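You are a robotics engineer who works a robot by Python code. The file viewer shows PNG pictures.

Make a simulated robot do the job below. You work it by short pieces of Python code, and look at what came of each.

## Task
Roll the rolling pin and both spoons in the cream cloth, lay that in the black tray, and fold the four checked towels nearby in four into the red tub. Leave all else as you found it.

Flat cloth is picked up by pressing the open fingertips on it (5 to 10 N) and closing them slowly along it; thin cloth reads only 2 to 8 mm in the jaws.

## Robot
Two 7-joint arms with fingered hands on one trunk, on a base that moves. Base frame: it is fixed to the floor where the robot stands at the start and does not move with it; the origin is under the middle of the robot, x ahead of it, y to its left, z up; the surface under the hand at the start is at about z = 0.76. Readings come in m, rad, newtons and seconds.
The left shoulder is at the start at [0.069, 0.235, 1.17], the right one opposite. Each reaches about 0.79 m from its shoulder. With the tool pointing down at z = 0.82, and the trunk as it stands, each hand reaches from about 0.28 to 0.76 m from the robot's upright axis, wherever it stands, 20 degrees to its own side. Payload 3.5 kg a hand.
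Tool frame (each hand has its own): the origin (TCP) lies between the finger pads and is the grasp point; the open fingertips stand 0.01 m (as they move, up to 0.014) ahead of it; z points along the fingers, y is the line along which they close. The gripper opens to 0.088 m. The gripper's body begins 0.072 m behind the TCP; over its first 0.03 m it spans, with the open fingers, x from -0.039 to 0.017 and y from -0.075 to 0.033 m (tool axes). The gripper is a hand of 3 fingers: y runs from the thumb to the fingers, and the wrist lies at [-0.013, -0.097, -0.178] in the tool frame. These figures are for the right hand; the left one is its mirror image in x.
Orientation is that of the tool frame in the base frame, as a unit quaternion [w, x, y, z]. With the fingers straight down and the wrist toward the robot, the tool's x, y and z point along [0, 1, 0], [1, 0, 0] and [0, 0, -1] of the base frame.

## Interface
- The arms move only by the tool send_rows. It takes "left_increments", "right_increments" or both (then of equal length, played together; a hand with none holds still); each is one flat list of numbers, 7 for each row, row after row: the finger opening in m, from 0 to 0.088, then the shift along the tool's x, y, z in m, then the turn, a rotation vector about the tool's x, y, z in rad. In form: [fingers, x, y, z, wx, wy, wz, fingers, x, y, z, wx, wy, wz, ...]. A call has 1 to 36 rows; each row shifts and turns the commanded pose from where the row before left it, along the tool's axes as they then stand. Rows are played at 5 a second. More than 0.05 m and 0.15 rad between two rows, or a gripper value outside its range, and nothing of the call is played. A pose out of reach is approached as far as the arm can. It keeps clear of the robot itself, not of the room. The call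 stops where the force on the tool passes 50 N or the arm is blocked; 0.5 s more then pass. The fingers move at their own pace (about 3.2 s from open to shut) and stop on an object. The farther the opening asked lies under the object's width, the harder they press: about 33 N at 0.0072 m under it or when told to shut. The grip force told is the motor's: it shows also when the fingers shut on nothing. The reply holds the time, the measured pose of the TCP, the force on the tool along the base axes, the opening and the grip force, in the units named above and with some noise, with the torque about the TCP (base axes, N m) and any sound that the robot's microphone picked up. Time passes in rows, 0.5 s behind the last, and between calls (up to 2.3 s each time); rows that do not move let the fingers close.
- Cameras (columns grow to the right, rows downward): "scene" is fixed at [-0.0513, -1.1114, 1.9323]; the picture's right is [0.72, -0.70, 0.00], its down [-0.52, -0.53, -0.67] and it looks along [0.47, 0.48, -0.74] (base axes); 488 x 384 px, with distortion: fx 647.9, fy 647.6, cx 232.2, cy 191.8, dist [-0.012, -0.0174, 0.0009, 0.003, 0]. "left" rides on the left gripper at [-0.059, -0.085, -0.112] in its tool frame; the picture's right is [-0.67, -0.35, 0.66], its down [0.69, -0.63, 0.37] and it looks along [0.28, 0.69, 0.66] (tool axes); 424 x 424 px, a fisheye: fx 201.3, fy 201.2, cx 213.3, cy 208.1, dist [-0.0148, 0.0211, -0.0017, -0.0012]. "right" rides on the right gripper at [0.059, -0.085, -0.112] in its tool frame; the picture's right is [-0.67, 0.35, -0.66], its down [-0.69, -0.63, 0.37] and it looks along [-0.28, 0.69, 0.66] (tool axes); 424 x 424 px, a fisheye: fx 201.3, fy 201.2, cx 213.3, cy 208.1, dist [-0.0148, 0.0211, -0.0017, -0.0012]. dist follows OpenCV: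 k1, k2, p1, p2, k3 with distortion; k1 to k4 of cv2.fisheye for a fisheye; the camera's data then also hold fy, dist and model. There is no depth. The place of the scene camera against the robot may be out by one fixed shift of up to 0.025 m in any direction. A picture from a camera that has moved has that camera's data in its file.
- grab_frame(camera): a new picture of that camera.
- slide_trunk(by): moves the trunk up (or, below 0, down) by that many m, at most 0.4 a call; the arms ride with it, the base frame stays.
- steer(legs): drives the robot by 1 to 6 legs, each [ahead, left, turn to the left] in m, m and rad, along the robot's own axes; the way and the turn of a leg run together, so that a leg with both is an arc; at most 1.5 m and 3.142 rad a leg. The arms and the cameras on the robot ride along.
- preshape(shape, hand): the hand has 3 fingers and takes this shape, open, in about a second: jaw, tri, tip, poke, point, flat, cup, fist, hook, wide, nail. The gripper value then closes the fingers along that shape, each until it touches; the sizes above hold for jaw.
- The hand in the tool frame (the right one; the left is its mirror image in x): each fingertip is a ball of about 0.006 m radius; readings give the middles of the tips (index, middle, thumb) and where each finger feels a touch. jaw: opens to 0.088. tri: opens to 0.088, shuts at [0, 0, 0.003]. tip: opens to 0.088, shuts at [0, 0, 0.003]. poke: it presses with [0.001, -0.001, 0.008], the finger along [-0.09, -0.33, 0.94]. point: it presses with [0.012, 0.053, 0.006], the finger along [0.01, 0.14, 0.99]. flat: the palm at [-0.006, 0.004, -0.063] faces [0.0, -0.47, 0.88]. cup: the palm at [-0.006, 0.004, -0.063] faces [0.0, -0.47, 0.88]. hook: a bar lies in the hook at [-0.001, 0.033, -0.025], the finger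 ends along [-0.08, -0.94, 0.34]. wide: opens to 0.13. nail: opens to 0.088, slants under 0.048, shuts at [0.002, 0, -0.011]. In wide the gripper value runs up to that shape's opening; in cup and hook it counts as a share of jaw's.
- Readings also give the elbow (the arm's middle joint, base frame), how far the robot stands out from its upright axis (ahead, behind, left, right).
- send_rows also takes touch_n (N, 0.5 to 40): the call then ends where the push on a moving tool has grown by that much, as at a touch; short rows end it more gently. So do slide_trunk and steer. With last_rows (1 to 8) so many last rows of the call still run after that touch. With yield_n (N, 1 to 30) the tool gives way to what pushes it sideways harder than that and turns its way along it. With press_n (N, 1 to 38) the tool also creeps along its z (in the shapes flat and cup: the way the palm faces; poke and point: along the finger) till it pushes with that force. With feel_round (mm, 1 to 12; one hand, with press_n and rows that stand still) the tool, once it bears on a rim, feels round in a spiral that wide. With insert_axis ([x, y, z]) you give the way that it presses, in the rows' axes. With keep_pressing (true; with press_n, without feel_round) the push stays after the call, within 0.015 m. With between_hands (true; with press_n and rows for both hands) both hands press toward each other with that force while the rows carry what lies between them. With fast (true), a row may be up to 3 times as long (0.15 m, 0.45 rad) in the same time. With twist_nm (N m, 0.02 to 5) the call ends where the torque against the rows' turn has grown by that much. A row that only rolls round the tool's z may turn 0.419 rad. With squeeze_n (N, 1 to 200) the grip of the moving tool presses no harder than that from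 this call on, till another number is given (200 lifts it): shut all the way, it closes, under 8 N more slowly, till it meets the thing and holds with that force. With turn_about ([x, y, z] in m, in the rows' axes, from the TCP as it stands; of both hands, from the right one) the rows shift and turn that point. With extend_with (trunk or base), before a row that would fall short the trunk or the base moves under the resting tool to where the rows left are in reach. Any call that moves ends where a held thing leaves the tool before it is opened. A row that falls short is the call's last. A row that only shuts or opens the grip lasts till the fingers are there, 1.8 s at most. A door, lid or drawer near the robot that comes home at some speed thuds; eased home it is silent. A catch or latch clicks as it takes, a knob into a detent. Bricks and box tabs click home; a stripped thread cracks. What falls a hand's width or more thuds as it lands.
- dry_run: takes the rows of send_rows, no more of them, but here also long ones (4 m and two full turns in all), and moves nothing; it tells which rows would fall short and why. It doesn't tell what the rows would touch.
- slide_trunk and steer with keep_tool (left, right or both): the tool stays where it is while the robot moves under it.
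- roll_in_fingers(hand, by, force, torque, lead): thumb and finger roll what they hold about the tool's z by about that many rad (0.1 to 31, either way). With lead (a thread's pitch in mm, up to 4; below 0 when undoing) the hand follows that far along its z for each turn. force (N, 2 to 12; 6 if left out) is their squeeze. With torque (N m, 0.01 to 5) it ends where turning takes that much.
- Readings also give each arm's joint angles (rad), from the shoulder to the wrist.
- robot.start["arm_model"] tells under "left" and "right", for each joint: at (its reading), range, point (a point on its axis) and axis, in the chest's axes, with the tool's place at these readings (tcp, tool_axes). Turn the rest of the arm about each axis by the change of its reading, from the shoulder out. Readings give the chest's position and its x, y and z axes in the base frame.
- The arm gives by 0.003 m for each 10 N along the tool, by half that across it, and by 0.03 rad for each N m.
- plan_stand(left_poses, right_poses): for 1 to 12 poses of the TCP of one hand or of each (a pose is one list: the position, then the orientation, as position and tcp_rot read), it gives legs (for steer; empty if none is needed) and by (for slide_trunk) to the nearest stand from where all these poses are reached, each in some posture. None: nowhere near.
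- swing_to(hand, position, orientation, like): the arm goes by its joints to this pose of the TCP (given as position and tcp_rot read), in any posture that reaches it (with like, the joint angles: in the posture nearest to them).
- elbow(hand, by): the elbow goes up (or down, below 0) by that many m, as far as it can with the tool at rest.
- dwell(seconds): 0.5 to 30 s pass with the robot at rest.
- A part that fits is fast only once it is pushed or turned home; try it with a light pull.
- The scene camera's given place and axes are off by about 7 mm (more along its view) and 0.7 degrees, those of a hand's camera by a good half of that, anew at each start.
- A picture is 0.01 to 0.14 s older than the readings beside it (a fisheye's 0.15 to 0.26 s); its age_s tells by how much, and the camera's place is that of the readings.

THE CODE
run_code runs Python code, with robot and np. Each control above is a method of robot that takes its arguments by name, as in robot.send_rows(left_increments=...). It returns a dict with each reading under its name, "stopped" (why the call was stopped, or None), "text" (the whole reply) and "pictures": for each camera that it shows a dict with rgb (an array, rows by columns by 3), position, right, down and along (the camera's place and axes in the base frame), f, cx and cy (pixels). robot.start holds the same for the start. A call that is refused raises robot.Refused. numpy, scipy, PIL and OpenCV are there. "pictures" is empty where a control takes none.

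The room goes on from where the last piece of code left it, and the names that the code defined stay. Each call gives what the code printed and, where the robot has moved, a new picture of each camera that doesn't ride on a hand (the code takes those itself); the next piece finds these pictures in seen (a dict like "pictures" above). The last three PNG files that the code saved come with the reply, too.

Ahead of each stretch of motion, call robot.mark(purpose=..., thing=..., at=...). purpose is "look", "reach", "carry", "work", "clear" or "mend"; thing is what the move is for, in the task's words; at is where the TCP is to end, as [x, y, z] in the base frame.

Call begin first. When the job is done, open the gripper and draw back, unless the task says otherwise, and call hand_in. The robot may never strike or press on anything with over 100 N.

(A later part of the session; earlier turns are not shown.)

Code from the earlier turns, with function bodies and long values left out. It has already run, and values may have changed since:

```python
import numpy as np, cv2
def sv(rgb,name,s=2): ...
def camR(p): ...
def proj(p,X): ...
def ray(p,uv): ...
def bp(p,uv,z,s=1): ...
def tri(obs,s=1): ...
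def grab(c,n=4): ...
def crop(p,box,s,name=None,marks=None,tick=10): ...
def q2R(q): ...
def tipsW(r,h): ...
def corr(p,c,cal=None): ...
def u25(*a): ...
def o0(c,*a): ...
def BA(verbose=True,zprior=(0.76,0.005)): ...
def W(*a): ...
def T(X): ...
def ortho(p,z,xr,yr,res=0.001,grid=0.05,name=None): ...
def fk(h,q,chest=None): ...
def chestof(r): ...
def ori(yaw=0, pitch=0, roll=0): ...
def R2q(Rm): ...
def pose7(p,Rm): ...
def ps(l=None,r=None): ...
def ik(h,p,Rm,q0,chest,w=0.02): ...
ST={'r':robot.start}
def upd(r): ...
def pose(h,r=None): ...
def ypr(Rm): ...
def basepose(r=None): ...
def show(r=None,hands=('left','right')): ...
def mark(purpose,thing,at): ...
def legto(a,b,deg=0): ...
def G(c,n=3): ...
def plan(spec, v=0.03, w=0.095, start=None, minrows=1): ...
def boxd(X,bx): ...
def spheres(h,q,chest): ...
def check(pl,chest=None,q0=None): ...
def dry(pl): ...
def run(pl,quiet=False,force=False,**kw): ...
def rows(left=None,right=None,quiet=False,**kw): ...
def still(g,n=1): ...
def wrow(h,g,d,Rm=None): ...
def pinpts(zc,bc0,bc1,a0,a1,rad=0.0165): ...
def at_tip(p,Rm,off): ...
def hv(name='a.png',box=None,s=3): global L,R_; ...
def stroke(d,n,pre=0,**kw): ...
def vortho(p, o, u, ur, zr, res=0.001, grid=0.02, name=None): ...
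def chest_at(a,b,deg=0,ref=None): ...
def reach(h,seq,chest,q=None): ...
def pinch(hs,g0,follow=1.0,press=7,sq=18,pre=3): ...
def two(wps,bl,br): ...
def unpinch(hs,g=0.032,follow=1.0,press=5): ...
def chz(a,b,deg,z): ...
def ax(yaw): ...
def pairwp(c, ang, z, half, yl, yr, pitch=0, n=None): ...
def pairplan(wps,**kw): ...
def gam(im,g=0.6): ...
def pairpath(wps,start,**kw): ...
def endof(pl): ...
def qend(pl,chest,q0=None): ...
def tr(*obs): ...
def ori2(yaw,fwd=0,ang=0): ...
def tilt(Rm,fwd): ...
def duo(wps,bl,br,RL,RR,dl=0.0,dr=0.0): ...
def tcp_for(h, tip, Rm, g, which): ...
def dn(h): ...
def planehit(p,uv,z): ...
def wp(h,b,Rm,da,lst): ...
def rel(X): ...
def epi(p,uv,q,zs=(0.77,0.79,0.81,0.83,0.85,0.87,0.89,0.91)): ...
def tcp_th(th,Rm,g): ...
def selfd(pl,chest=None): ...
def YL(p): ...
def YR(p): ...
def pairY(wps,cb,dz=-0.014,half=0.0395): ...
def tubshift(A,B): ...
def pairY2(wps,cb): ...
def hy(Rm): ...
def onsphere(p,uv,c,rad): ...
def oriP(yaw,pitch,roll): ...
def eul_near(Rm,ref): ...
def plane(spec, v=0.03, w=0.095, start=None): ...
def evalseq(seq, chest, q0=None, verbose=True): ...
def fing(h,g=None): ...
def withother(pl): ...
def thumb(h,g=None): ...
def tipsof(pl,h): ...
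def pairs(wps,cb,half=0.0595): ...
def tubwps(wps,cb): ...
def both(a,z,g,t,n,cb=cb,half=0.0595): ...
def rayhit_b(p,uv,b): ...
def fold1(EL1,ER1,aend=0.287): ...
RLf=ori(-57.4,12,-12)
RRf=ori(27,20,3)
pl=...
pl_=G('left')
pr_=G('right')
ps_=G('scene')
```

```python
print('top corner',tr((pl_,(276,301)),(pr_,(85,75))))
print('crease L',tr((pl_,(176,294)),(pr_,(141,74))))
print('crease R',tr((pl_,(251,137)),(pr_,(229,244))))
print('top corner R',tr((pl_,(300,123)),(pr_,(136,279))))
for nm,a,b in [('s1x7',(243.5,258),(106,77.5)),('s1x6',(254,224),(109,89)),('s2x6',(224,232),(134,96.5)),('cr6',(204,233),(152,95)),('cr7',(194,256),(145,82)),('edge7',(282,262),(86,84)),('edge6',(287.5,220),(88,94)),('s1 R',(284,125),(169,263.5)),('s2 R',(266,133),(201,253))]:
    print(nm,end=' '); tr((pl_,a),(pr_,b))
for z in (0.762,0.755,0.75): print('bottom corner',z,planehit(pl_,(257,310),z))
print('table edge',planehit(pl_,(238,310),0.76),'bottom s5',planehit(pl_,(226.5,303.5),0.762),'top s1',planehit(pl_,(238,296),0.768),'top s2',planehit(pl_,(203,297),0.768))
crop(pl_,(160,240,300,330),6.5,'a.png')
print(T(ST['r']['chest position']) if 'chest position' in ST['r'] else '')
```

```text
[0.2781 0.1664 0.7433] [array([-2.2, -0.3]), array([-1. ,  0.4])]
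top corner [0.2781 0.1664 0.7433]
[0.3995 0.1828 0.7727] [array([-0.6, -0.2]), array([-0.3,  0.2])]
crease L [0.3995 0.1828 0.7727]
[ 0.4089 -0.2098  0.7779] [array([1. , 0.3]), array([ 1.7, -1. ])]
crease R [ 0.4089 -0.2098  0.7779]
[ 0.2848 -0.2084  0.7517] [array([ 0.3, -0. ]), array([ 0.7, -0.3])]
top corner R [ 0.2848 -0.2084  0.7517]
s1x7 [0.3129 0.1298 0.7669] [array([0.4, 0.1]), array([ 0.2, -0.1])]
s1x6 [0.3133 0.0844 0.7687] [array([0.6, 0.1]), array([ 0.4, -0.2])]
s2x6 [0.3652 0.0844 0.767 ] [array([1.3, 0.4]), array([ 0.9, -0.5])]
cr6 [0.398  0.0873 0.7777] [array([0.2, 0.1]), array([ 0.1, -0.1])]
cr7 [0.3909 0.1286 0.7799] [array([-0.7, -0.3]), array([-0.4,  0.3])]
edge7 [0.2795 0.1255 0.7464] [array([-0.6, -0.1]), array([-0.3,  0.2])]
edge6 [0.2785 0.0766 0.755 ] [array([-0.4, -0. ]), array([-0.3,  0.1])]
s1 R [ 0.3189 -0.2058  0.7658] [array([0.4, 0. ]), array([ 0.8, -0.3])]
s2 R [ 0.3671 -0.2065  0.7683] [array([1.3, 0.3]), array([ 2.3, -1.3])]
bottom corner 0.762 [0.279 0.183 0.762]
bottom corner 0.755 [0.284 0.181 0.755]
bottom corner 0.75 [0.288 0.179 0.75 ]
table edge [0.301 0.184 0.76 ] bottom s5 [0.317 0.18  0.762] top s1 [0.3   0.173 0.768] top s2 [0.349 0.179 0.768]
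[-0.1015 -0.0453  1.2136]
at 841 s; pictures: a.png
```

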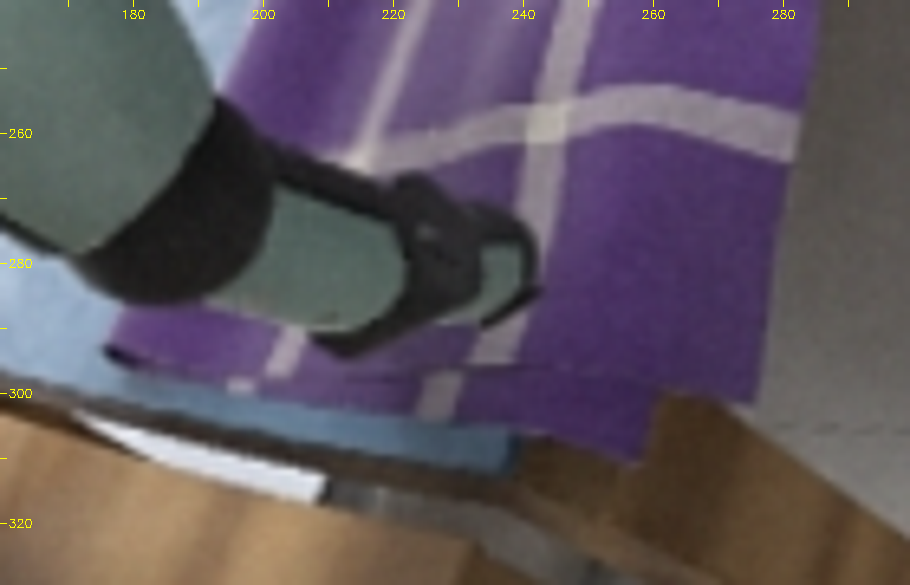

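```python
RN=ori(-45,46,0); RS=ori(36,-4,5)
thw=[((0.258,0.168,0.735),0.06),((0.266,0.163,0.724),0.06),((0.289,0.157,0.724),0.06),((0.2905,0.155,0.745),0.036),((0.2915,0.153,0.762),0.018),((0.2955,0.152,0.770),0.008),((0.298,0.151,0.772),0.0)]
for t_,g in thw:
    p=tcp_for('left',t_,RN,g,-1); print(np.round(p,4),g,'fingers',np.round(p+RN@np.array([0.002,g/2+0.0062,0.003]),4))
seq=[{'left':(tcp_for('left',thw[2][0],RN,0.06,-1),RN),'right':((0.398,0.158,0.81),RS)},
     {'left':((0.301,0.148,0.777),RN),'right':((0.398,0.158,0.773),RS)},
     {'left':((0.301,0.148,0.777),RN),'right':((0.387,0.150,0.773),RS)},
     {'left':((0.301,0.11,0.85),ori(-56,32,8)),'right':((0.39,0.11,0.85),ori(56,-3,5))},
     {'left':((0.301,0.05,0.895),ori(-72,16,15)),'right':((0.39,0.05,0.895),ori(74,0,3))},
     {'left':((0.301,-0.02,0.905),ori(-86,4,20)),'right':((0.39,-0.02,0.905),ori(87,2,0))},
     {'left':((0.301,-0.10,0.87),ori(-97,-4,24)),'right':((0.39,-0.10,0.87),ori(97,8,0))},
     {'left':((0.301,-0.165,0.793),ori(-108,-20,20)),'right':((0.39,-0.165,0.793),ori(100,25,0))}]
for dz in (0,-0.09):
    print(dz)
    try: evalseq(seq,chz(dz))
    except Exception as e: print(e)
```

```text
[0.2743 0.1517 0.7631] 0.06 fingers [0.295  0.1339 0.7871]
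[0.2823 0.1467 0.7521] 0.06 fingers [0.303  0.1289 0.7761]
[0.3053 0.1407 0.7521] 0.06 fingers [0.326  0.1229 0.7761]
[0.3009 0.1446 0.7645] 0.036 fingers [0.3157 0.1326 0.7798]
[0.2974 0.1471 0.775 ] 0.018 fingers [0.3078 0.1395 0.7839]
[0.299  0.1485 0.7794] 0.008 fingers [0.3069 0.1434 0.7847]
[0.2995 0.1495 0.7785] 0.0 fingers [0.3055 0.1463 0.7809]
0
chz() missing 3 required positional arguments: 'b', 'deg', and 'z'
-0.09
chz() missing 3 required positional arguments: 'b', 'deg', and 'z'
at 841 s; pictures: none, as the robot has not moved
```

```python
for z in (1.214,1.124):
    print(z); evalseq(seq,chz(-0.098,-0.045,0,z))
```

```text
1.214
err [0. 0. 0. 0.] (0.076, 'hand', 'cam') (0.248, 'right', 'fore') (0.036, 'left', 'finger', 'table') 
     qL [-0.08  0.33 -0.13  1.43  2.3  -0.87 -1.7 ] qR [ 1.25 -0.24 -1.25  0.52  1.12 -0.83  0.76]
err [0.    0.    0.006 0.018] (0.023, 'finger', 'cam') (0.218, 'right', 'fore') (0.035, 'right', 'finger', 'table') 
     qL [-0.12  0.39 -0.14  1.54  2.27 -0.82 -1.62] qR [ 1.27 -0.35 -1.53  0.25  1.42 -0.61  0.57]
err [0. 0. 0. 0.] (0.021, 'finger', 'cam') (0.239, 'right', 'fore') (0.032, 'right', 'finger', 'table') 
     qL [-0.12  0.39 -0.14  1.54  2.27 -0.82 -1.62] qR [ 1.27 -0.27 -1.59  0.43  1.35 -0.65  0.75]
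err [0. 0. 0. 0.] (0.03, 'finger', 'cam') (0.297, 'left', 'fore') (0.108, 'right', 'finger', 'shirts') 
     qL [-0.1   0.38 -0.13  1.97  1.47 -0.95 -0.81] qR [ 1.37  0.12 -1.5   1.01  1.51 -0.76  0.48]
err [0. 0. 0. 0.] (0.038, 'finger', 'cam') (0.301, 'left', 'fore') (0.155, 'right', 'wrist', 'shelf') 
     qL [ 0.15  0.39 -0.3   2.12  1.23 -1.37 -0.37] qR [ 1.32  0.37 -1.36  1.26  1.74 -0.86  0.01]
err [0. 0. 0. 0.] (0.051, 'finger', 'cam') (0.287, 'left', 'fore') (0.143, 'right', 'wrist', 'shelf') 
     qL [ 0.39  0.31 -0.51  2.06  1.18 -1.62 -0.26] qR [ 1.22  0.56 -1.24  1.38  1.93 -0.98 -0.38]
err [0. 0. 0. 0.] (0.07, 'wrist', 'hand') (0.256, 'left', 'fore') (0.128, 'left', 'finger', 'table') 
     qL [ 0.51  0.15 -0.71  1.82  1.02 -1.58 -0.4 ] qR [ 1.01  0.65 -1.06  1.29  2.19 -1.17 -0.86]
err [0. 0. 0. 0.] (0.069, 'wrist', 'hand') (0.23, 'left', 'fore') (0.046, 'left', 'finger', 'table') 
     qL [ 0.69 -0.08 -0.88  1.3   0.91 -1.52 -0.53] qR [ 0.83  0.49 -0.81  0.73  2.57 -1.56 -1.41]
1.124
err [0. 0. 0. 0.] (0.076, 'hand', 'cam') (0.301, 'right', 'fore') (0.036, 'left', 'finger', 'table') 
     qL [-0.14  0.53 -0.2   1.8   2.12 -0.63 -1.39] qR [ 1.41 -0.03 -1.31  0.92  1.26 -1.06  1.04]
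err [0. 0. 0. 0.] (0.022, 'finger', 'cam') (0.286, 'right', 'fore') (0.032, 'right', 'finger', 'table') 
     qL [-0.15  0.6  -0.2   1.89  2.09 -0.58 -1.31] qR [ 1.36 -0.09 -1.34  0.81  1.22 -0.97  0.98]
err [0. 0. 0. 0.] (0.021, 'finger', 'cam') (0.299, 'right', 'fore') (0.032, 'right', 'finger', 'table') 
     qL [-0.15  0.6  -0.2   1.89  2.09 -0.58 -1.31] qR [ 1.34 -0.03 -1.36  0.94  1.18 -1.    1.07]
err [0. 0. 0. 0.] (0.03, 'finger', 'cam') (0.326, 'left', 'cam') (0.108, 'right', 'finger', 'shirts') 
     qL [-0.01  0.57 -0.14  2.21  1.37 -0.98 -0.37] qR [ 1.38  0.21 -1.23  1.2   1.48 -1.09  0.62]
err [0. 0. 0. 0.] (0.038, 'finger', 'cam') (0.313, 'left', 'cam') (0.155, 'right', 'wrist', 'shelf') 
     qL [ 0.39  0.64 -0.36  2.28  1.35 -1.41  0.03] qR [ 1.33  0.41 -1.09  1.38  1.74 -1.19  0.19]
err [0. 0. 0. 0.] (0.051, 'finger', 'cam') (0.3, 'left', 'cam') (0.143, 'right', 'wrist', 'shelf') 
     qL [ 0.7   0.53 -0.6   2.18  1.4  -1.65  0.11] qR [ 1.23  0.57 -0.98  1.49  1.93 -1.29 -0.15]
err [0. 0. 0. 0.] (0.07, 'wrist', 'hand') (0.294, 'left', 'cam') (0.128, 'left', 'finger', 'table') 
     qL [ 0.82  0.32 -0.8   1.97  1.27 -1.67 -0.03] qR [ 1.02  0.68 -0.83  1.45  2.16 -1.41 -0.56]
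err [0. 0. 0. 0.] (0.069, 'wrist', 'hand') (0.279, 'left', 'fore') (0.046, 'left', 'finger', 'table') 
     qL [ 0.95  0.06 -0.99  1.52  1.22 -1.69 -0.21] qR [ 0.78  0.62 -0.63  1.13  2.45 -1.59 -1.06]
at 841 s; pictures: none, as the robot has not moved
```

```python
pl=plan({'left':[((0.276,0.155,0.833),ori(-48,36,-3),0.06),((0.268,0.154,0.838),RN,0.06)],
         'right':[((0.365,-0.03,0.872),ori(36,2,4),0.045),((0.398,0.158,0.877),RS,0.035)]},v=0.034)
print(dry(pl)); check(pl); selfd(pl)
mark('reach','purple checked towel',(0.398,0.158,0.805))
r=run(pl,quiet=True)
r=upd(robot.slide_trunk(by=-0.072)); show(r)
pl_=G('left'); pr_=G('right'); ps_=G('scene')
crop(pl_,(100,100,344,374),3.4,'a.png')
crop(pr_,(100,120,320,340),4,'b.png')
```

```text
every row is in reach
left rows 12 ikerr 0.0000 q [-0.26  0.54 -0.17  1.86  2.2  -0.66 -1.48] {}
right rows 12 ikerr 0.0000 q [ 1.5  -0.05 -1.55  0.86  1.39 -0.88  1.06] {}
[(0.074, 'finger', 'cam', 12), (0.077, 'finger', 'cam', 10), (0.116, 'finger', 'cam', 8)] (0.074, 'finger', 'cam', 12)
t=845.7 stopped: None base [-0.097 -0.045  0.036] chest [-0.079 -0.044  1.14 ] trunk [-0.218, 0.237]
  left [0.2673 0.1547 0.7662] ypr [-44.9  46.4  -0.3] gap 0.0602 gF 0.1 F [-1.1  1.   0.1] elb [-0.147  0.304  0.872] q [-0.28  0.37 -0.    1.93  2.08 -0.86 -1.34]
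  right [0.3993 0.1591 0.8075] ypr [35.9 -4.1  4.9] gap 0.0354 gF 0.1 F [ 2.7 -0.7 -0.2] elb [ 0.229 -0.177  1.009] q [ 1.29 -0.05 -1.08  1.03  1.02 -1.25  1.06]
at 846 s; pictures: scene, a.png, b.png
```

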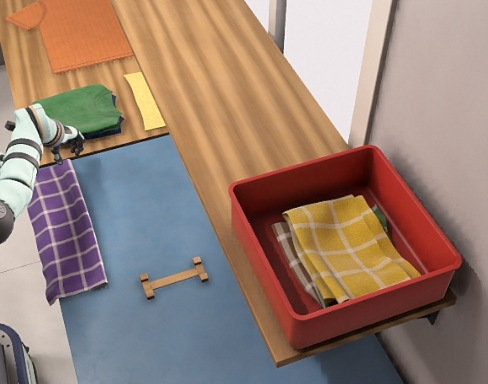

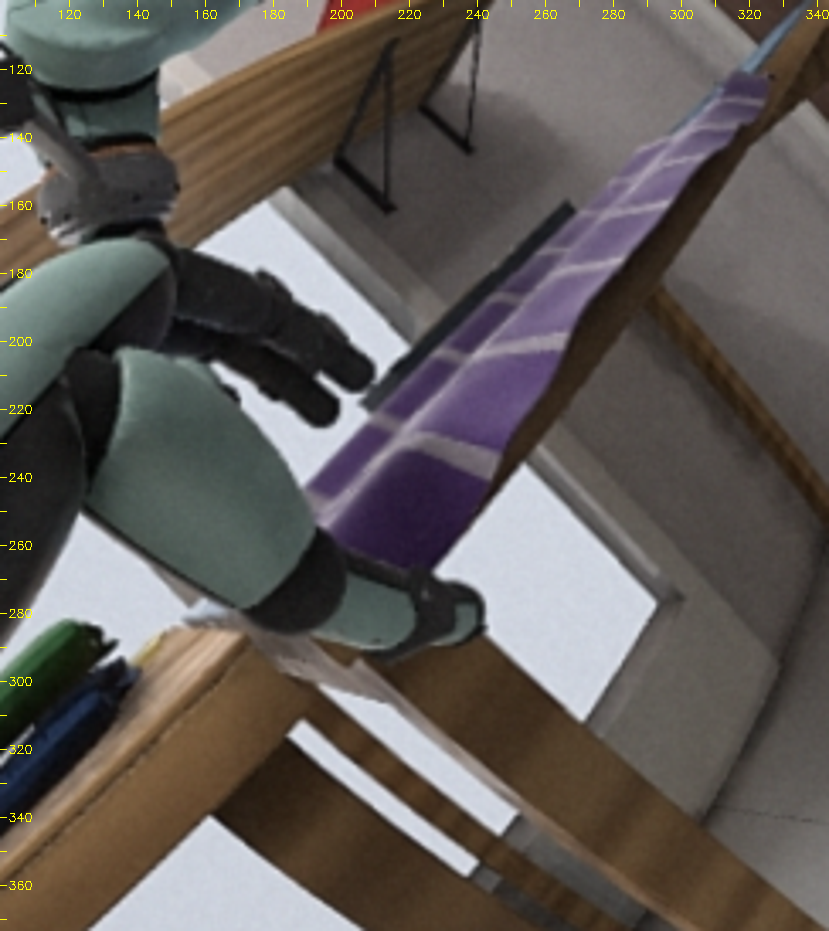

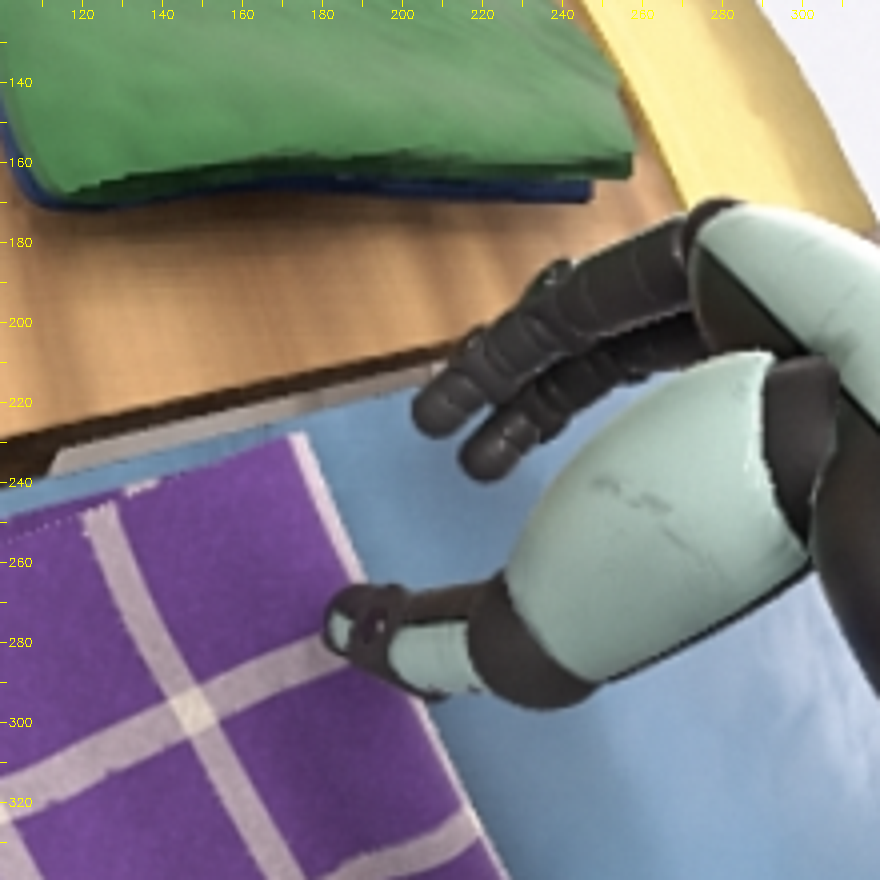

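```python
for uv,z in [((175,227),0.773),((204,292),0.777),((124,246),0.767),((135,241),0.762),((110,238),0.76),((200,217),0.76)]: print(uv,planehit(pr_,uv,z))
crop(pr_,(0,200,150,424),4,'b.png',marks=[proj(pr_,W(x)) for x in [(0.301,0.186,0.76),(0.287,0.178,0.75),(0.278,0.166,0.743),(0.2795,0.1255,0.7464)]])
crop(pl_,(170,200,290,320),7,'a.png',marks=[proj(pl_,W(x)) for x in [(0.301,0.186,0.76),(0.301,0.186,0.73),(0.301,0.10,0.73),(0.287,0.178,0.75),(0.278,0.166,0.743),(0.2795,0.1255,0.7464)]])
```

```text
(175, 227) [0.402 0.186 0.773]
(204, 292) [0.404 0.124 0.777]
(124, 246) [0.355 0.182 0.767]
(135, 241) [0.367 0.185 0.762]
(110, 238) [0.346 0.192 0.76 ]
(200, 217) [0.442 0.193 0.76 ]
at 846 s; pictures: b.png, a.png
```

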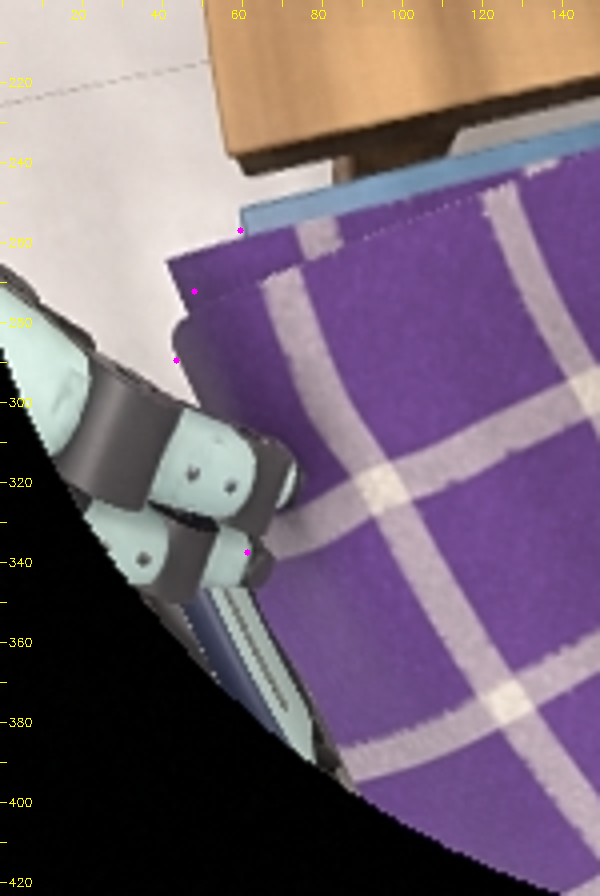

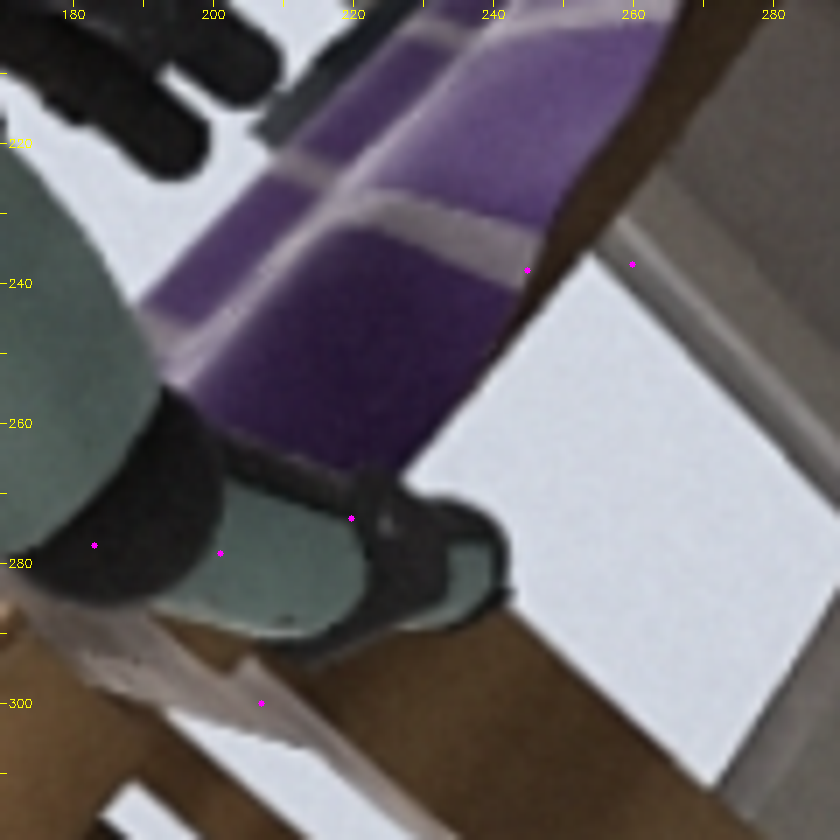

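```python
thw=[((0.266,0.165,0.724),0.06,2),((0.289,0.160,0.724),0.06,3),((0.2905,0.158,0.745),0.036,5),((0.2915,0.156,0.762),0.018,4),((0.2955,0.155,0.770),0.008,2),((0.298,0.154,0.772),0.0,2)]
L=[(tcp_for('left',t_,RN,g,-1),RN,g,n) for t_,g,n in thw]+[(None,None,0,1)]
Rr=[((0.399,0.162,z),RS,0.035) for z in (0.803,0.798,0.79,0.782,0.777,0.774,0.774)]
pl=plan({'left':L,'right':Rr},v=0.012)
print(dry(pl)); selfd(pl)
th=np.array([P+Rm@np.array([0,-(g/2+0.0062),0.003]) for P,Rm,g in zip(pl['left']['P'][1:],pl['left']['R'][1:],pl['left']['rows'][:,0])]); print(np.round(th,4))
```

```text
every row is in reach
[(0.023, 'finger', 'cam', 18), (0.025, 'finger', 'cam', 16), (0.034, 'finger', 'cam', 14)] (0.023, 'finger', 'cam', 18)
[[0.2572 0.1682 0.7302]
 [0.266  0.165  0.724 ]
 [0.2753 0.1627 0.724 ]
 [0.2847 0.1608 0.724 ]
 [0.289  0.16   0.724 ]
 [0.2899 0.1591 0.7266]
 [0.2902 0.1587 0.7306]
 [0.2903 0.1585 0.7354]
 [0.2903 0.1583 0.7404]
 [0.2905 0.158  0.745 ]
 [0.2906 0.1575 0.7493]
 [0.2906 0.157  0.7536]
 [0.2908 0.1565 0.7579]
 [0.2915 0.156  0.762 ]
 [0.2934 0.1555 0.7666]
 [0.2955 0.155  0.77  ]
 [0.2968 0.1546 0.771 ]
 [0.298  0.154  0.772 ]
 [0.298  0.154  0.772 ]]
at 846 s; pictures: scene
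```

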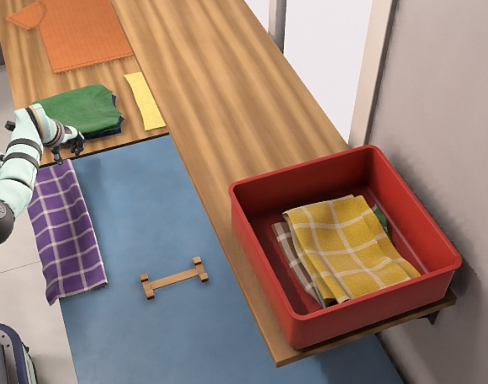

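```python
mark('reach','purple checked towel',(0.2995,0.152,0.7785))
r=run(pl,squeeze_n=20)
pl_=G('left'); pr_=G('right'); ps_=G('scene')
crop(pl_,(140,170,300,330),5.5,'a.png')
crop(pr_,(0,170,260,400),3.6,'b.png')
print(r['left_fingertips'])
```

```text
t=850.0 stopped: None base [-0.098 -0.045  0.036] chest [-0.079 -0.043  1.14 ] trunk [-0.218, 0.237]
  left [0.3003 0.152  0.7779] ypr [-45.   46.2   0.1] gap 0.0 gF 16.9 F [-1.  -0.1 -0.1] elb [-0.116  0.313  0.867] q [-0.19  0.41 -0.02  1.91  2.01 -0.81 -1.26]
  right [0.3993 0.1617 0.7724] ypr [36.  -3.9  5.2] gap 0.0351 gF 0.2 F [-0.5 -0.   1.7] elb [ 0.241 -0.166  1.043] q [ 1.45 -0.04 -1.46  0.92  1.19 -0.94  1.14]
  > right_touch: [-, [-0.0137, 0.0209, 0.0095], -]
  > left joints allow a turn about the tool's z of: [6.109, -1.047]
  > right joints allow a turn about the tool's z of: [0.524, -0.698]
[[-0.0048, 0.002, 0.0037], [0.0084, 0.0026, 0.0054], [-0.0001, -0.0116, 0.0037]]
at 850 s; pictures: scene, a.png, b.png
```

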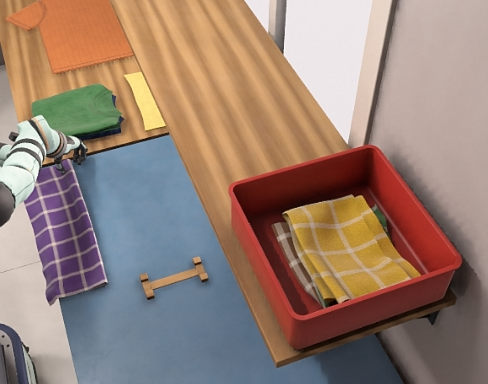

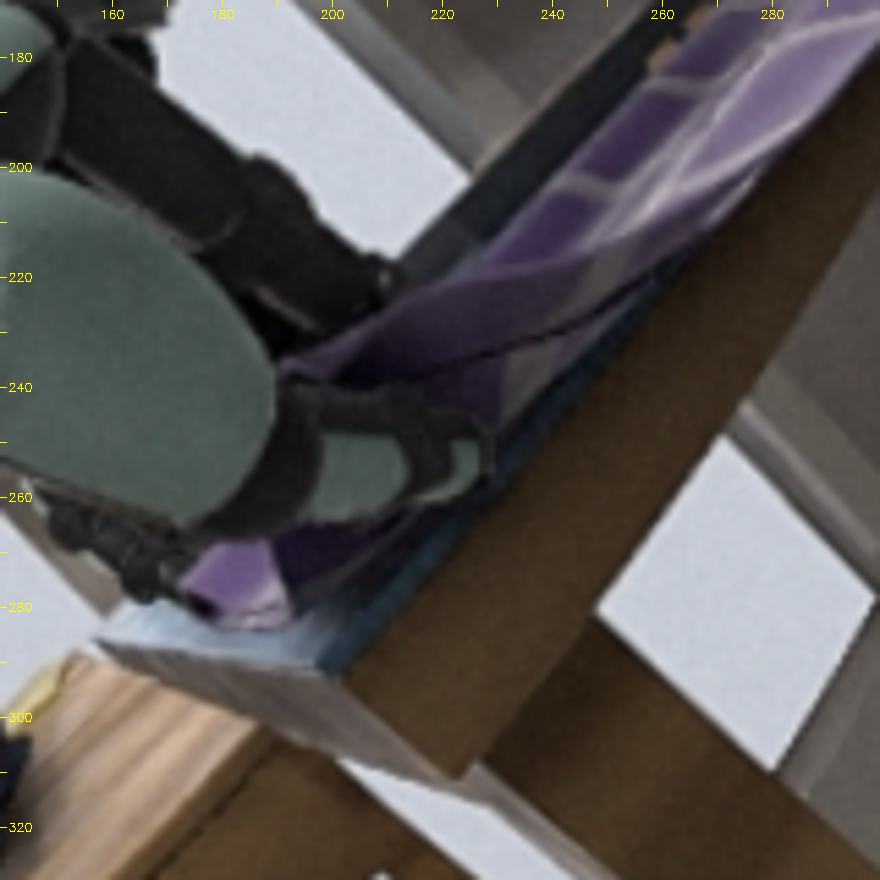

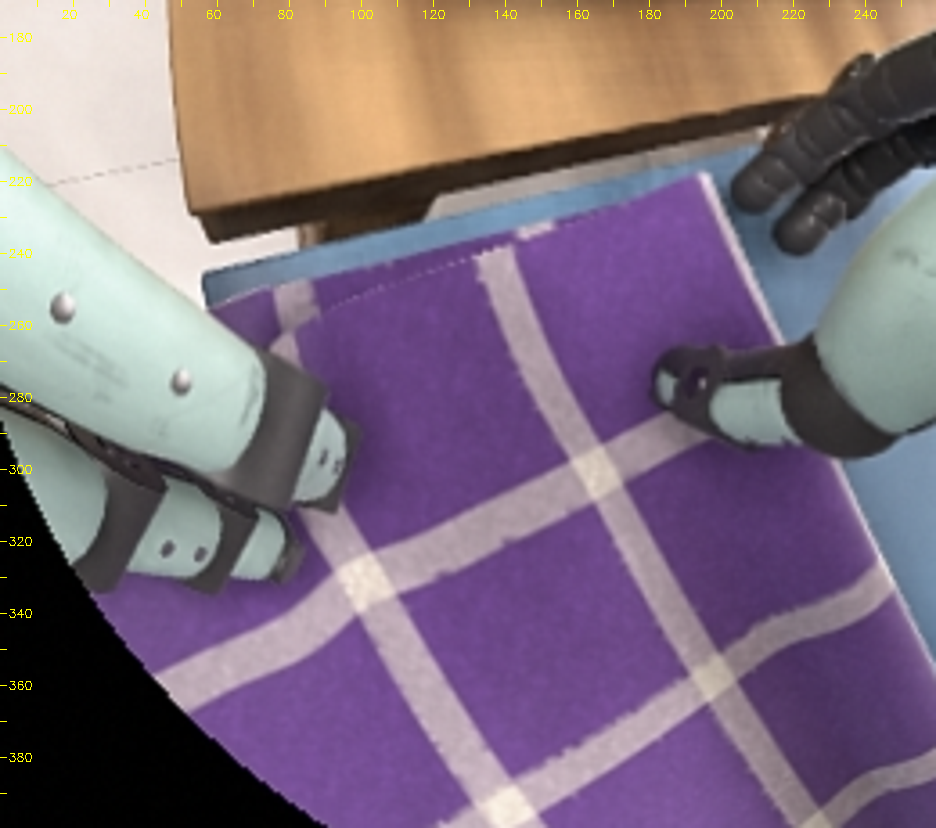

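```python
mark('reach','purple checked towel',(0.389,0.155,0.772))
r=pinch(['right'],0.035,follow=-0.8,press=5,sq=20,pre=1); show(r,hands=['left'])
pl_=G('left'); pr_=G('right'); ps_=G('scene')
crop(pl_,(130,170,300,330),5,'a.png')
crop(pr_,(40,170,280,400),3.8,'b.png')
print(r['right_fingertips'])
```

```text
t=852.7 stopped: None base [-0.098 -0.045  0.036] chest [-0.079 -0.044  1.14 ] trunk [-0.218, 0.237]
  right [0.3879 0.1547 0.77  ] ypr [36.  -3.9  5.3] gap 0.0057 gF 20.1 F [2.  1.6 5.4] elb [ 0.245 -0.178  1.041] q [ 1.44  0.   -1.48  1.02  1.15 -0.97  1.22]
  > left_mean force: [-1.03, 0.28, -0.01]
  > right_mean force: [2.91, -0.4, 6.05]
  > right joints allow a turn about the tool's z of: [0.698, -0.873]
t=852.7 stopped: None base [-0.098 -0.045  0.036] chest [-0.079 -0.044  1.14 ] trunk [-0.218, 0.237]
  left [0.3002 0.152  0.7779] ypr [-45.   46.2   0.1] gap 0.0 gF 19.9 F [-1.  -0.1  0. ] elb [-0.116  0.313  0.867] q [-0.19  0.41 -0.02  1.91  2.01 -0.81 -1.26]
  > left_mean force: [-1.03, 0.28, -0.01]
  > right_mean force: [2.91, -0.4, 6.05]
  > right joints allow a turn about the tool's z of: [0.698, -0.873]
[[0.0047, 0.0073, 0.0027], [-0.009, 0.0039, 0.0011], [0.002, -0.0012, -0.0014]]
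at 853 s; pictures: scene, a.png, b.png
```

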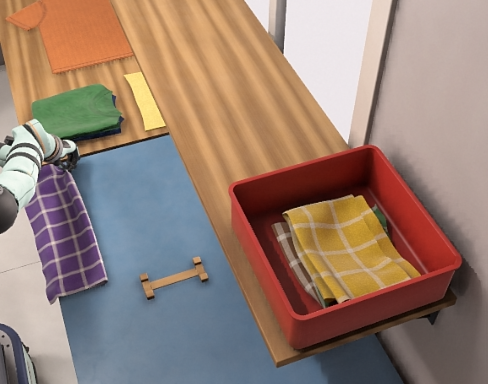

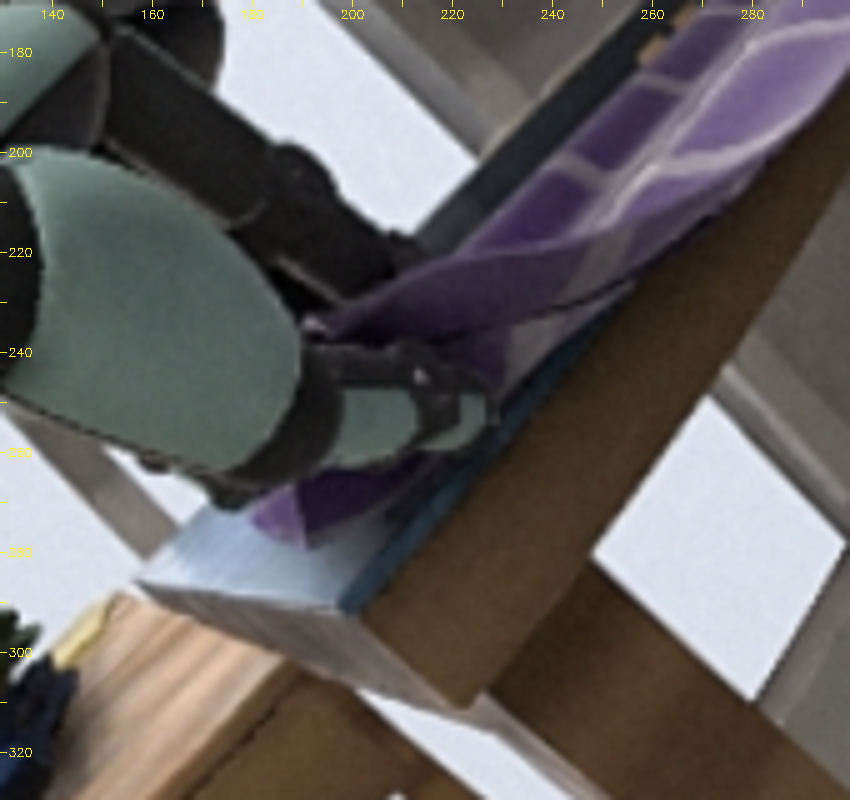

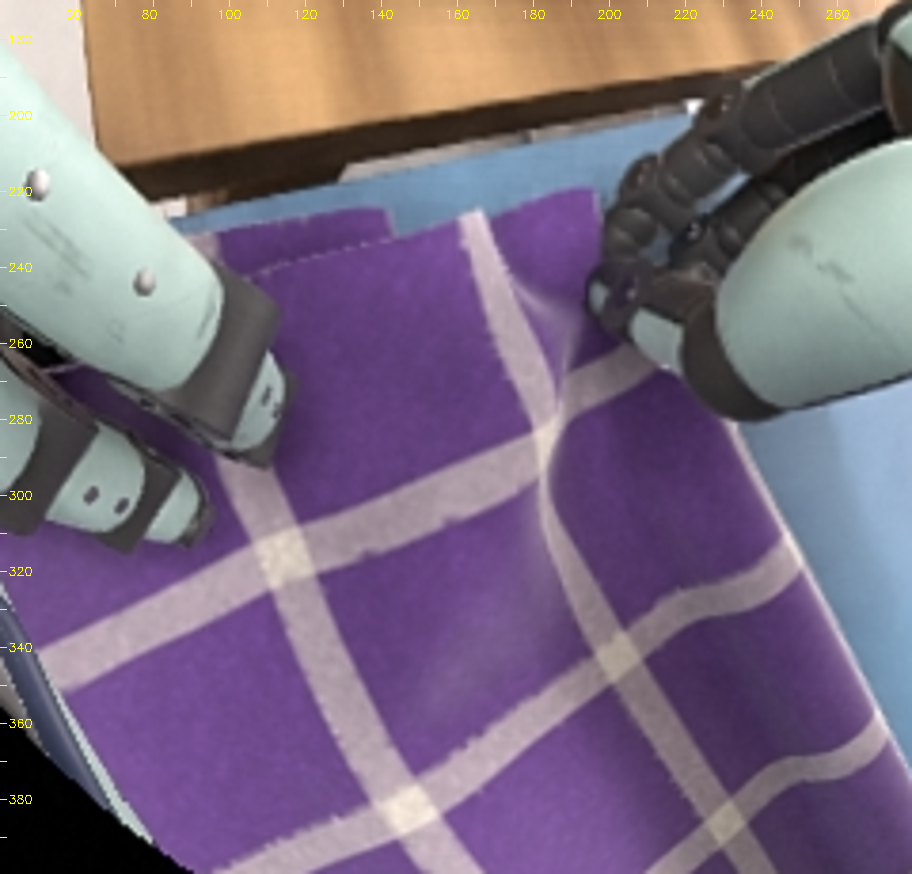

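```python
arc=[(0.138,0.812,(-49,41,3),(43,-4,5)),(0.10,0.86,(-56,32,8),(56,-3,5)),(0.045,0.90,(-72,16,15),(74,0,3)),(-0.02,0.913,(-86,4,20),(87,2,0)),(-0.09,0.885,(-97,-4,24),(97,8,0)),(-0.135,0.84,(-104,-13,22),(99,17,0))]
L=[];Rr=[]
for i,(b,z,eL,eR) in enumerate(arc):
    s=(i+1)/len(arc)
    L.append(((0.3005+0.004*s,b,z+0.002*(1-s)),eL,0)); Rr.append(((0.391+0.006*s,b+0.002,z-0.003*(1-s)),eR,0))
pl=plane({'left':L,'right':Rr},v=0.02,w=0.09)
print(dry(pl)); check(pl); selfd(pl)
mark('work','purple checked towel',(0.305,-0.135,0.84))
r=run(pl)
pl_=G('left'); pr_=G('right'); ps_=G('scene')
crop(pl_,(0,0,424,424),2,'a.png')
crop(pr_,(0,0,424,424),2,'b.png')
crop(ps_,(0,160,160,340),5,'c.png')
```

```text
every row is in reach
left rows 20 ikerr 0.0000 q [ 0.88  0.16 -0.87  1.8   1.22 -1.79 -0.11] {}
right rows 20 ikerr 0.0000 q [ 0.95  0.78 -0.84  1.42  2.35 -1.32 -0.9 ] {'table': (0.029, 'finger', 0)}
[(0.018, 'finger', 'cam', 0), (0.022, 'finger', 'cam', 2), (0.025, 'finger', 'cam', 4)] (0.069, 'wrist', 'hand', 20)
t=858.1 stopped: None base [-0.098 -0.045  0.036] chest [-0.077 -0.046  1.14 ] trunk [-0.218, 0.237]
  left [ 0.3041 -0.1354  0.8386] ypr [-104.1  -13.3   22. ] gap 0.0 gF 19.9 F [ 0.4  1.7 -0.1] elb [0.207 0.203 0.948] q [ 0.98  0.25 -0.98  1.83  1.26 -1.67 -0.04]
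  right [ 0.3964 -0.1337  0.8398] ypr [98.8 16.8 -0.1] gap 0.0 gF 19.3 F [ 0.6  0.5 -0.5] elb [ 0.199 -0.445  1.016] q [ 0.98  0.82 -0.91  1.46  2.37 -1.25 -0.91]
  > left joints allow a turn about the tool's z of: [2.443, -1.571]
  > right joints allow a turn about the tool's z of: [0.698, -3.491]
at 858 s; pictures: scene, a.png, b.png, c.png
```

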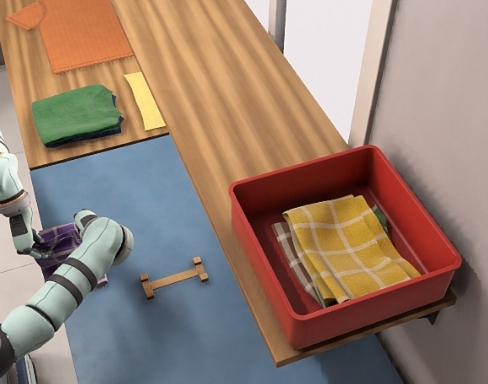

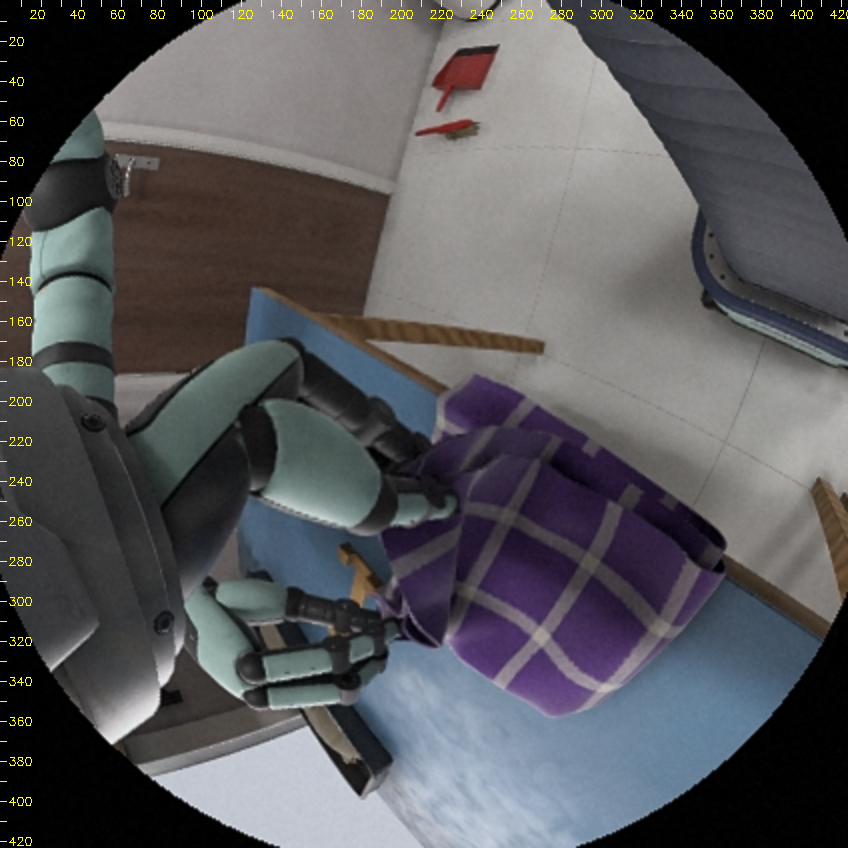

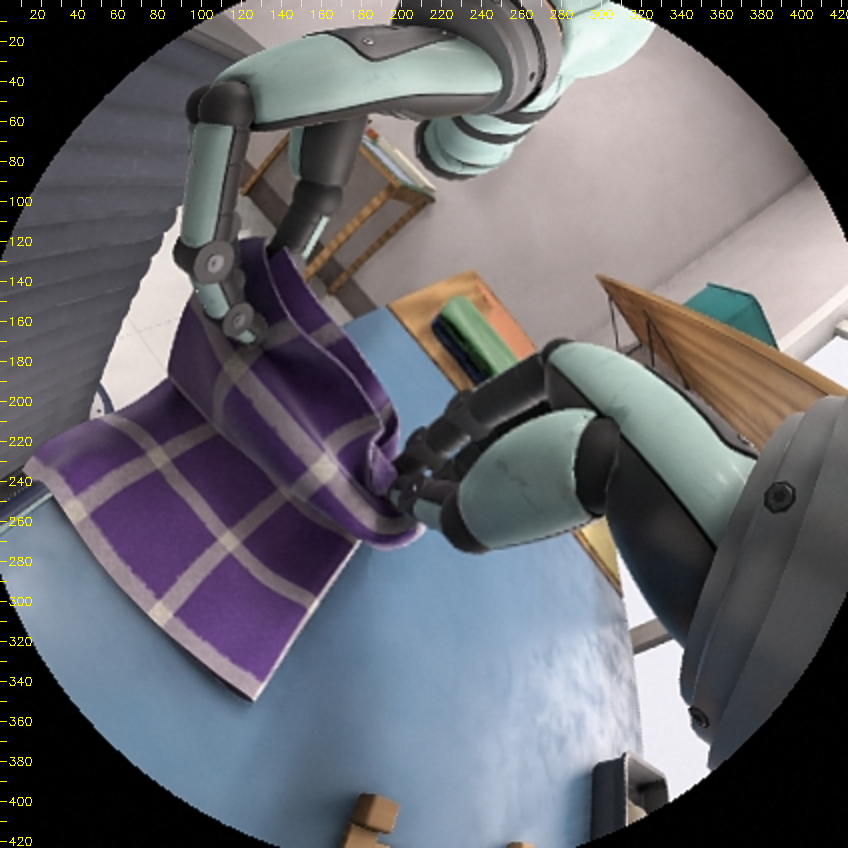

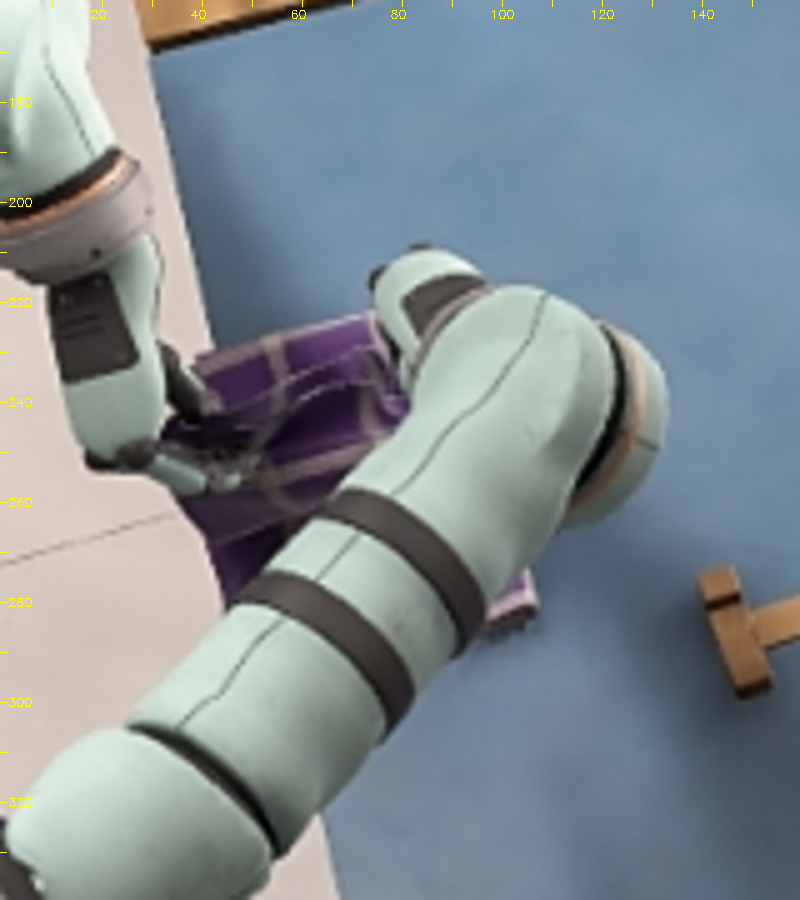

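```python
for uv,z in [((126,349),0.772),((9,232),0.752),((38,254),0.766),((80,305),0.768),((155,300),0.777),((115,270),0.767),((80,228),0.766)]: print(uv,planehit(pr_,uv,z))
for uv,z in [((362,285),0.77),((362,272),0.765),((276,357),0.78),((237,187),0.752),((347,283),0.78),((304,343),0.78)]: print(uv,planehit(pl_,uv,z))
for nm,a,b in [('4xs5',(331,314),(54,229.5)),('crease far',(276,357),(75,222)),('5xs5',(298,279),(54,241))]:
    print(nm,end=' '); tr((pl_,a),(ps_,b))
crop(pr_,(70,110,230,290),5,'b.png')
crop(pl_,(170,180,380,370),4.4,'a.png')
```

```text
(126, 349) [ 0.411 -0.204  0.772]
(9, 232) [ 0.284 -0.205  0.752]
(38, 254) [ 0.316 -0.199  0.766]
(80, 305) [ 0.365 -0.2    0.768]
(155, 300) [ 0.408 -0.153  0.777]
(115, 270) [ 0.366 -0.154  0.767]
(80, 228) [ 0.319 -0.153  0.766]
(362, 285) [ 0.296 -0.024  0.77 ]
(362, 272) [ 0.288 -0.03   0.765]
(276, 357) [ 0.421 -0.043  0.78 ]
(237, 187) [ 0.283 -0.201  0.752]
(347, 283) [ 0.297 -0.037  0.78 ]
(304, 343) [ 0.376 -0.032  0.78 ]
4xs5 [ 0.3323 -0.0321  0.774 ] [array([ 0. , -1.2]), array([ 0.2, -0.4])]
crease far [ 0.3839 -0.0474  0.8041] [array([ 0.4, -6. ]), array([ 0.6, -2.6])]
5xs5 [ 0.3238 -0.0744  0.7805] [array([-0.5,  3.7]), array([-0.9,  1.3])]
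at 858 s; pictures: b.png, a.png
```

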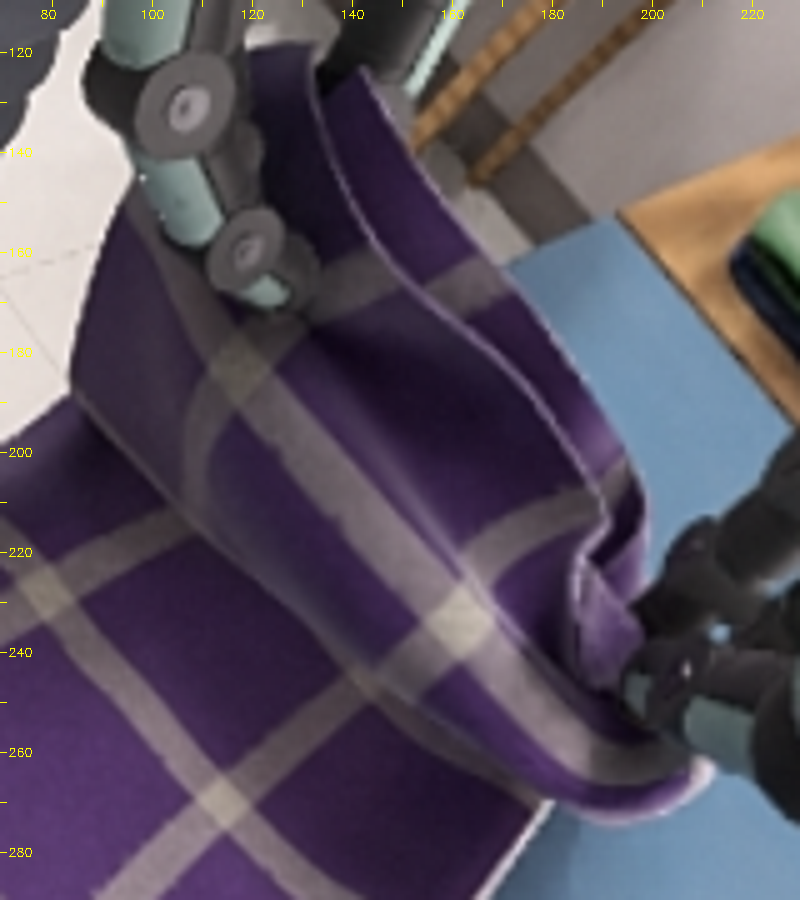

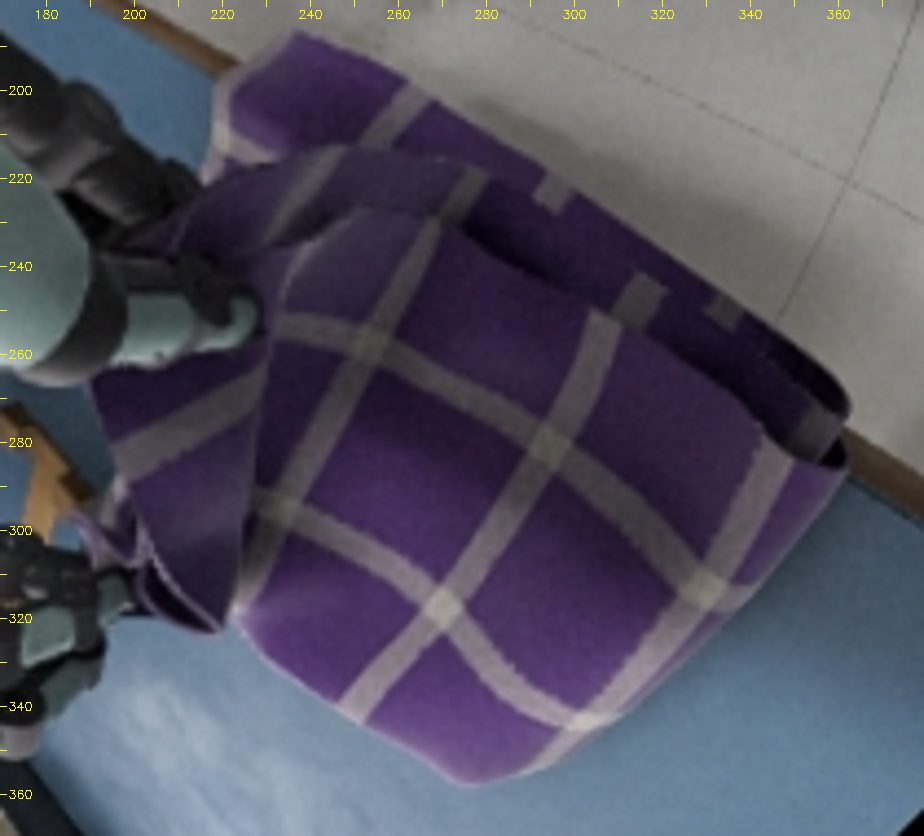

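```python
pl=plane({'left':[((0.303,-0.156,0.814),(-106,-18,21),0,3),((0.302,-0.168,0.794),(-108,-22,20),0,3)],
          'right':[((0.399,-0.155,0.814),(100,23,0),0,3),((0.400,-0.167,0.794),(100,27,0),0,3)]},v=0.012)
print(dry(pl)); check(pl); selfd(pl)
mark('work','purple checked towel',(0.302,-0.168,0.794))
r=run(pl)
pl_=G('left'); pr_=G('right'); ps_=G('scene')
crop(pl_,(120,140,390,380),3.4,'a.png')
crop(pr_,(0,100,260,380),3.4,'b.png')
crop(ps_,(0,180,160,340),5,'c.png')
```

```text
every row is in reach
left rows 6 ikerr 0.0000 q [ 1.04  0.09 -1.08  1.56  1.21 -1.67 -0.11] {'table': (0.045, 'finger', 6)}
right rows 6 ikerr 0.0000 q [ 0.86  0.73 -0.8   1.17  2.6  -1.45 -1.2 ] {}
[(0.069, 'wrist', 'hand', 0), (0.073, 'wrist', 'hand', 2), (0.076, 'wrist', 'hand', 4)] (0.078, 'wrist', 'hand', 6)
t=859.8 stopped: None base [-0.098 -0.045  0.036] chest [-0.077 -0.046  1.14 ] trunk [-0.218, 0.237]
  left [ 0.3024 -0.1677  0.7936] ypr [-107.9  -21.8   19.8] gap 0.0 gF 20.0 F [2.3 2.2 1.5] elb [0.205 0.152 0.949] q [ 1.03  0.09 -1.07  1.58  1.21 -1.69 -0.1 ]
  right [ 0.4    -0.1671  0.7938] ypr [100.1  26.9   0. ] gap 0.0 gF 20.1 F [-1.3  2.6  3.5] elb [ 0.179 -0.434  0.973] q [ 0.84  0.72 -0.76  1.19  2.56 -1.47 -1.17]
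  > left joints allow a turn about the tool's z of: [1.222, -1.396]
  > right joints allow a turn about the tool's z of: [0.873, -3.142]
at 860 s; pictures: scene, a.png, b.png, c.png
```

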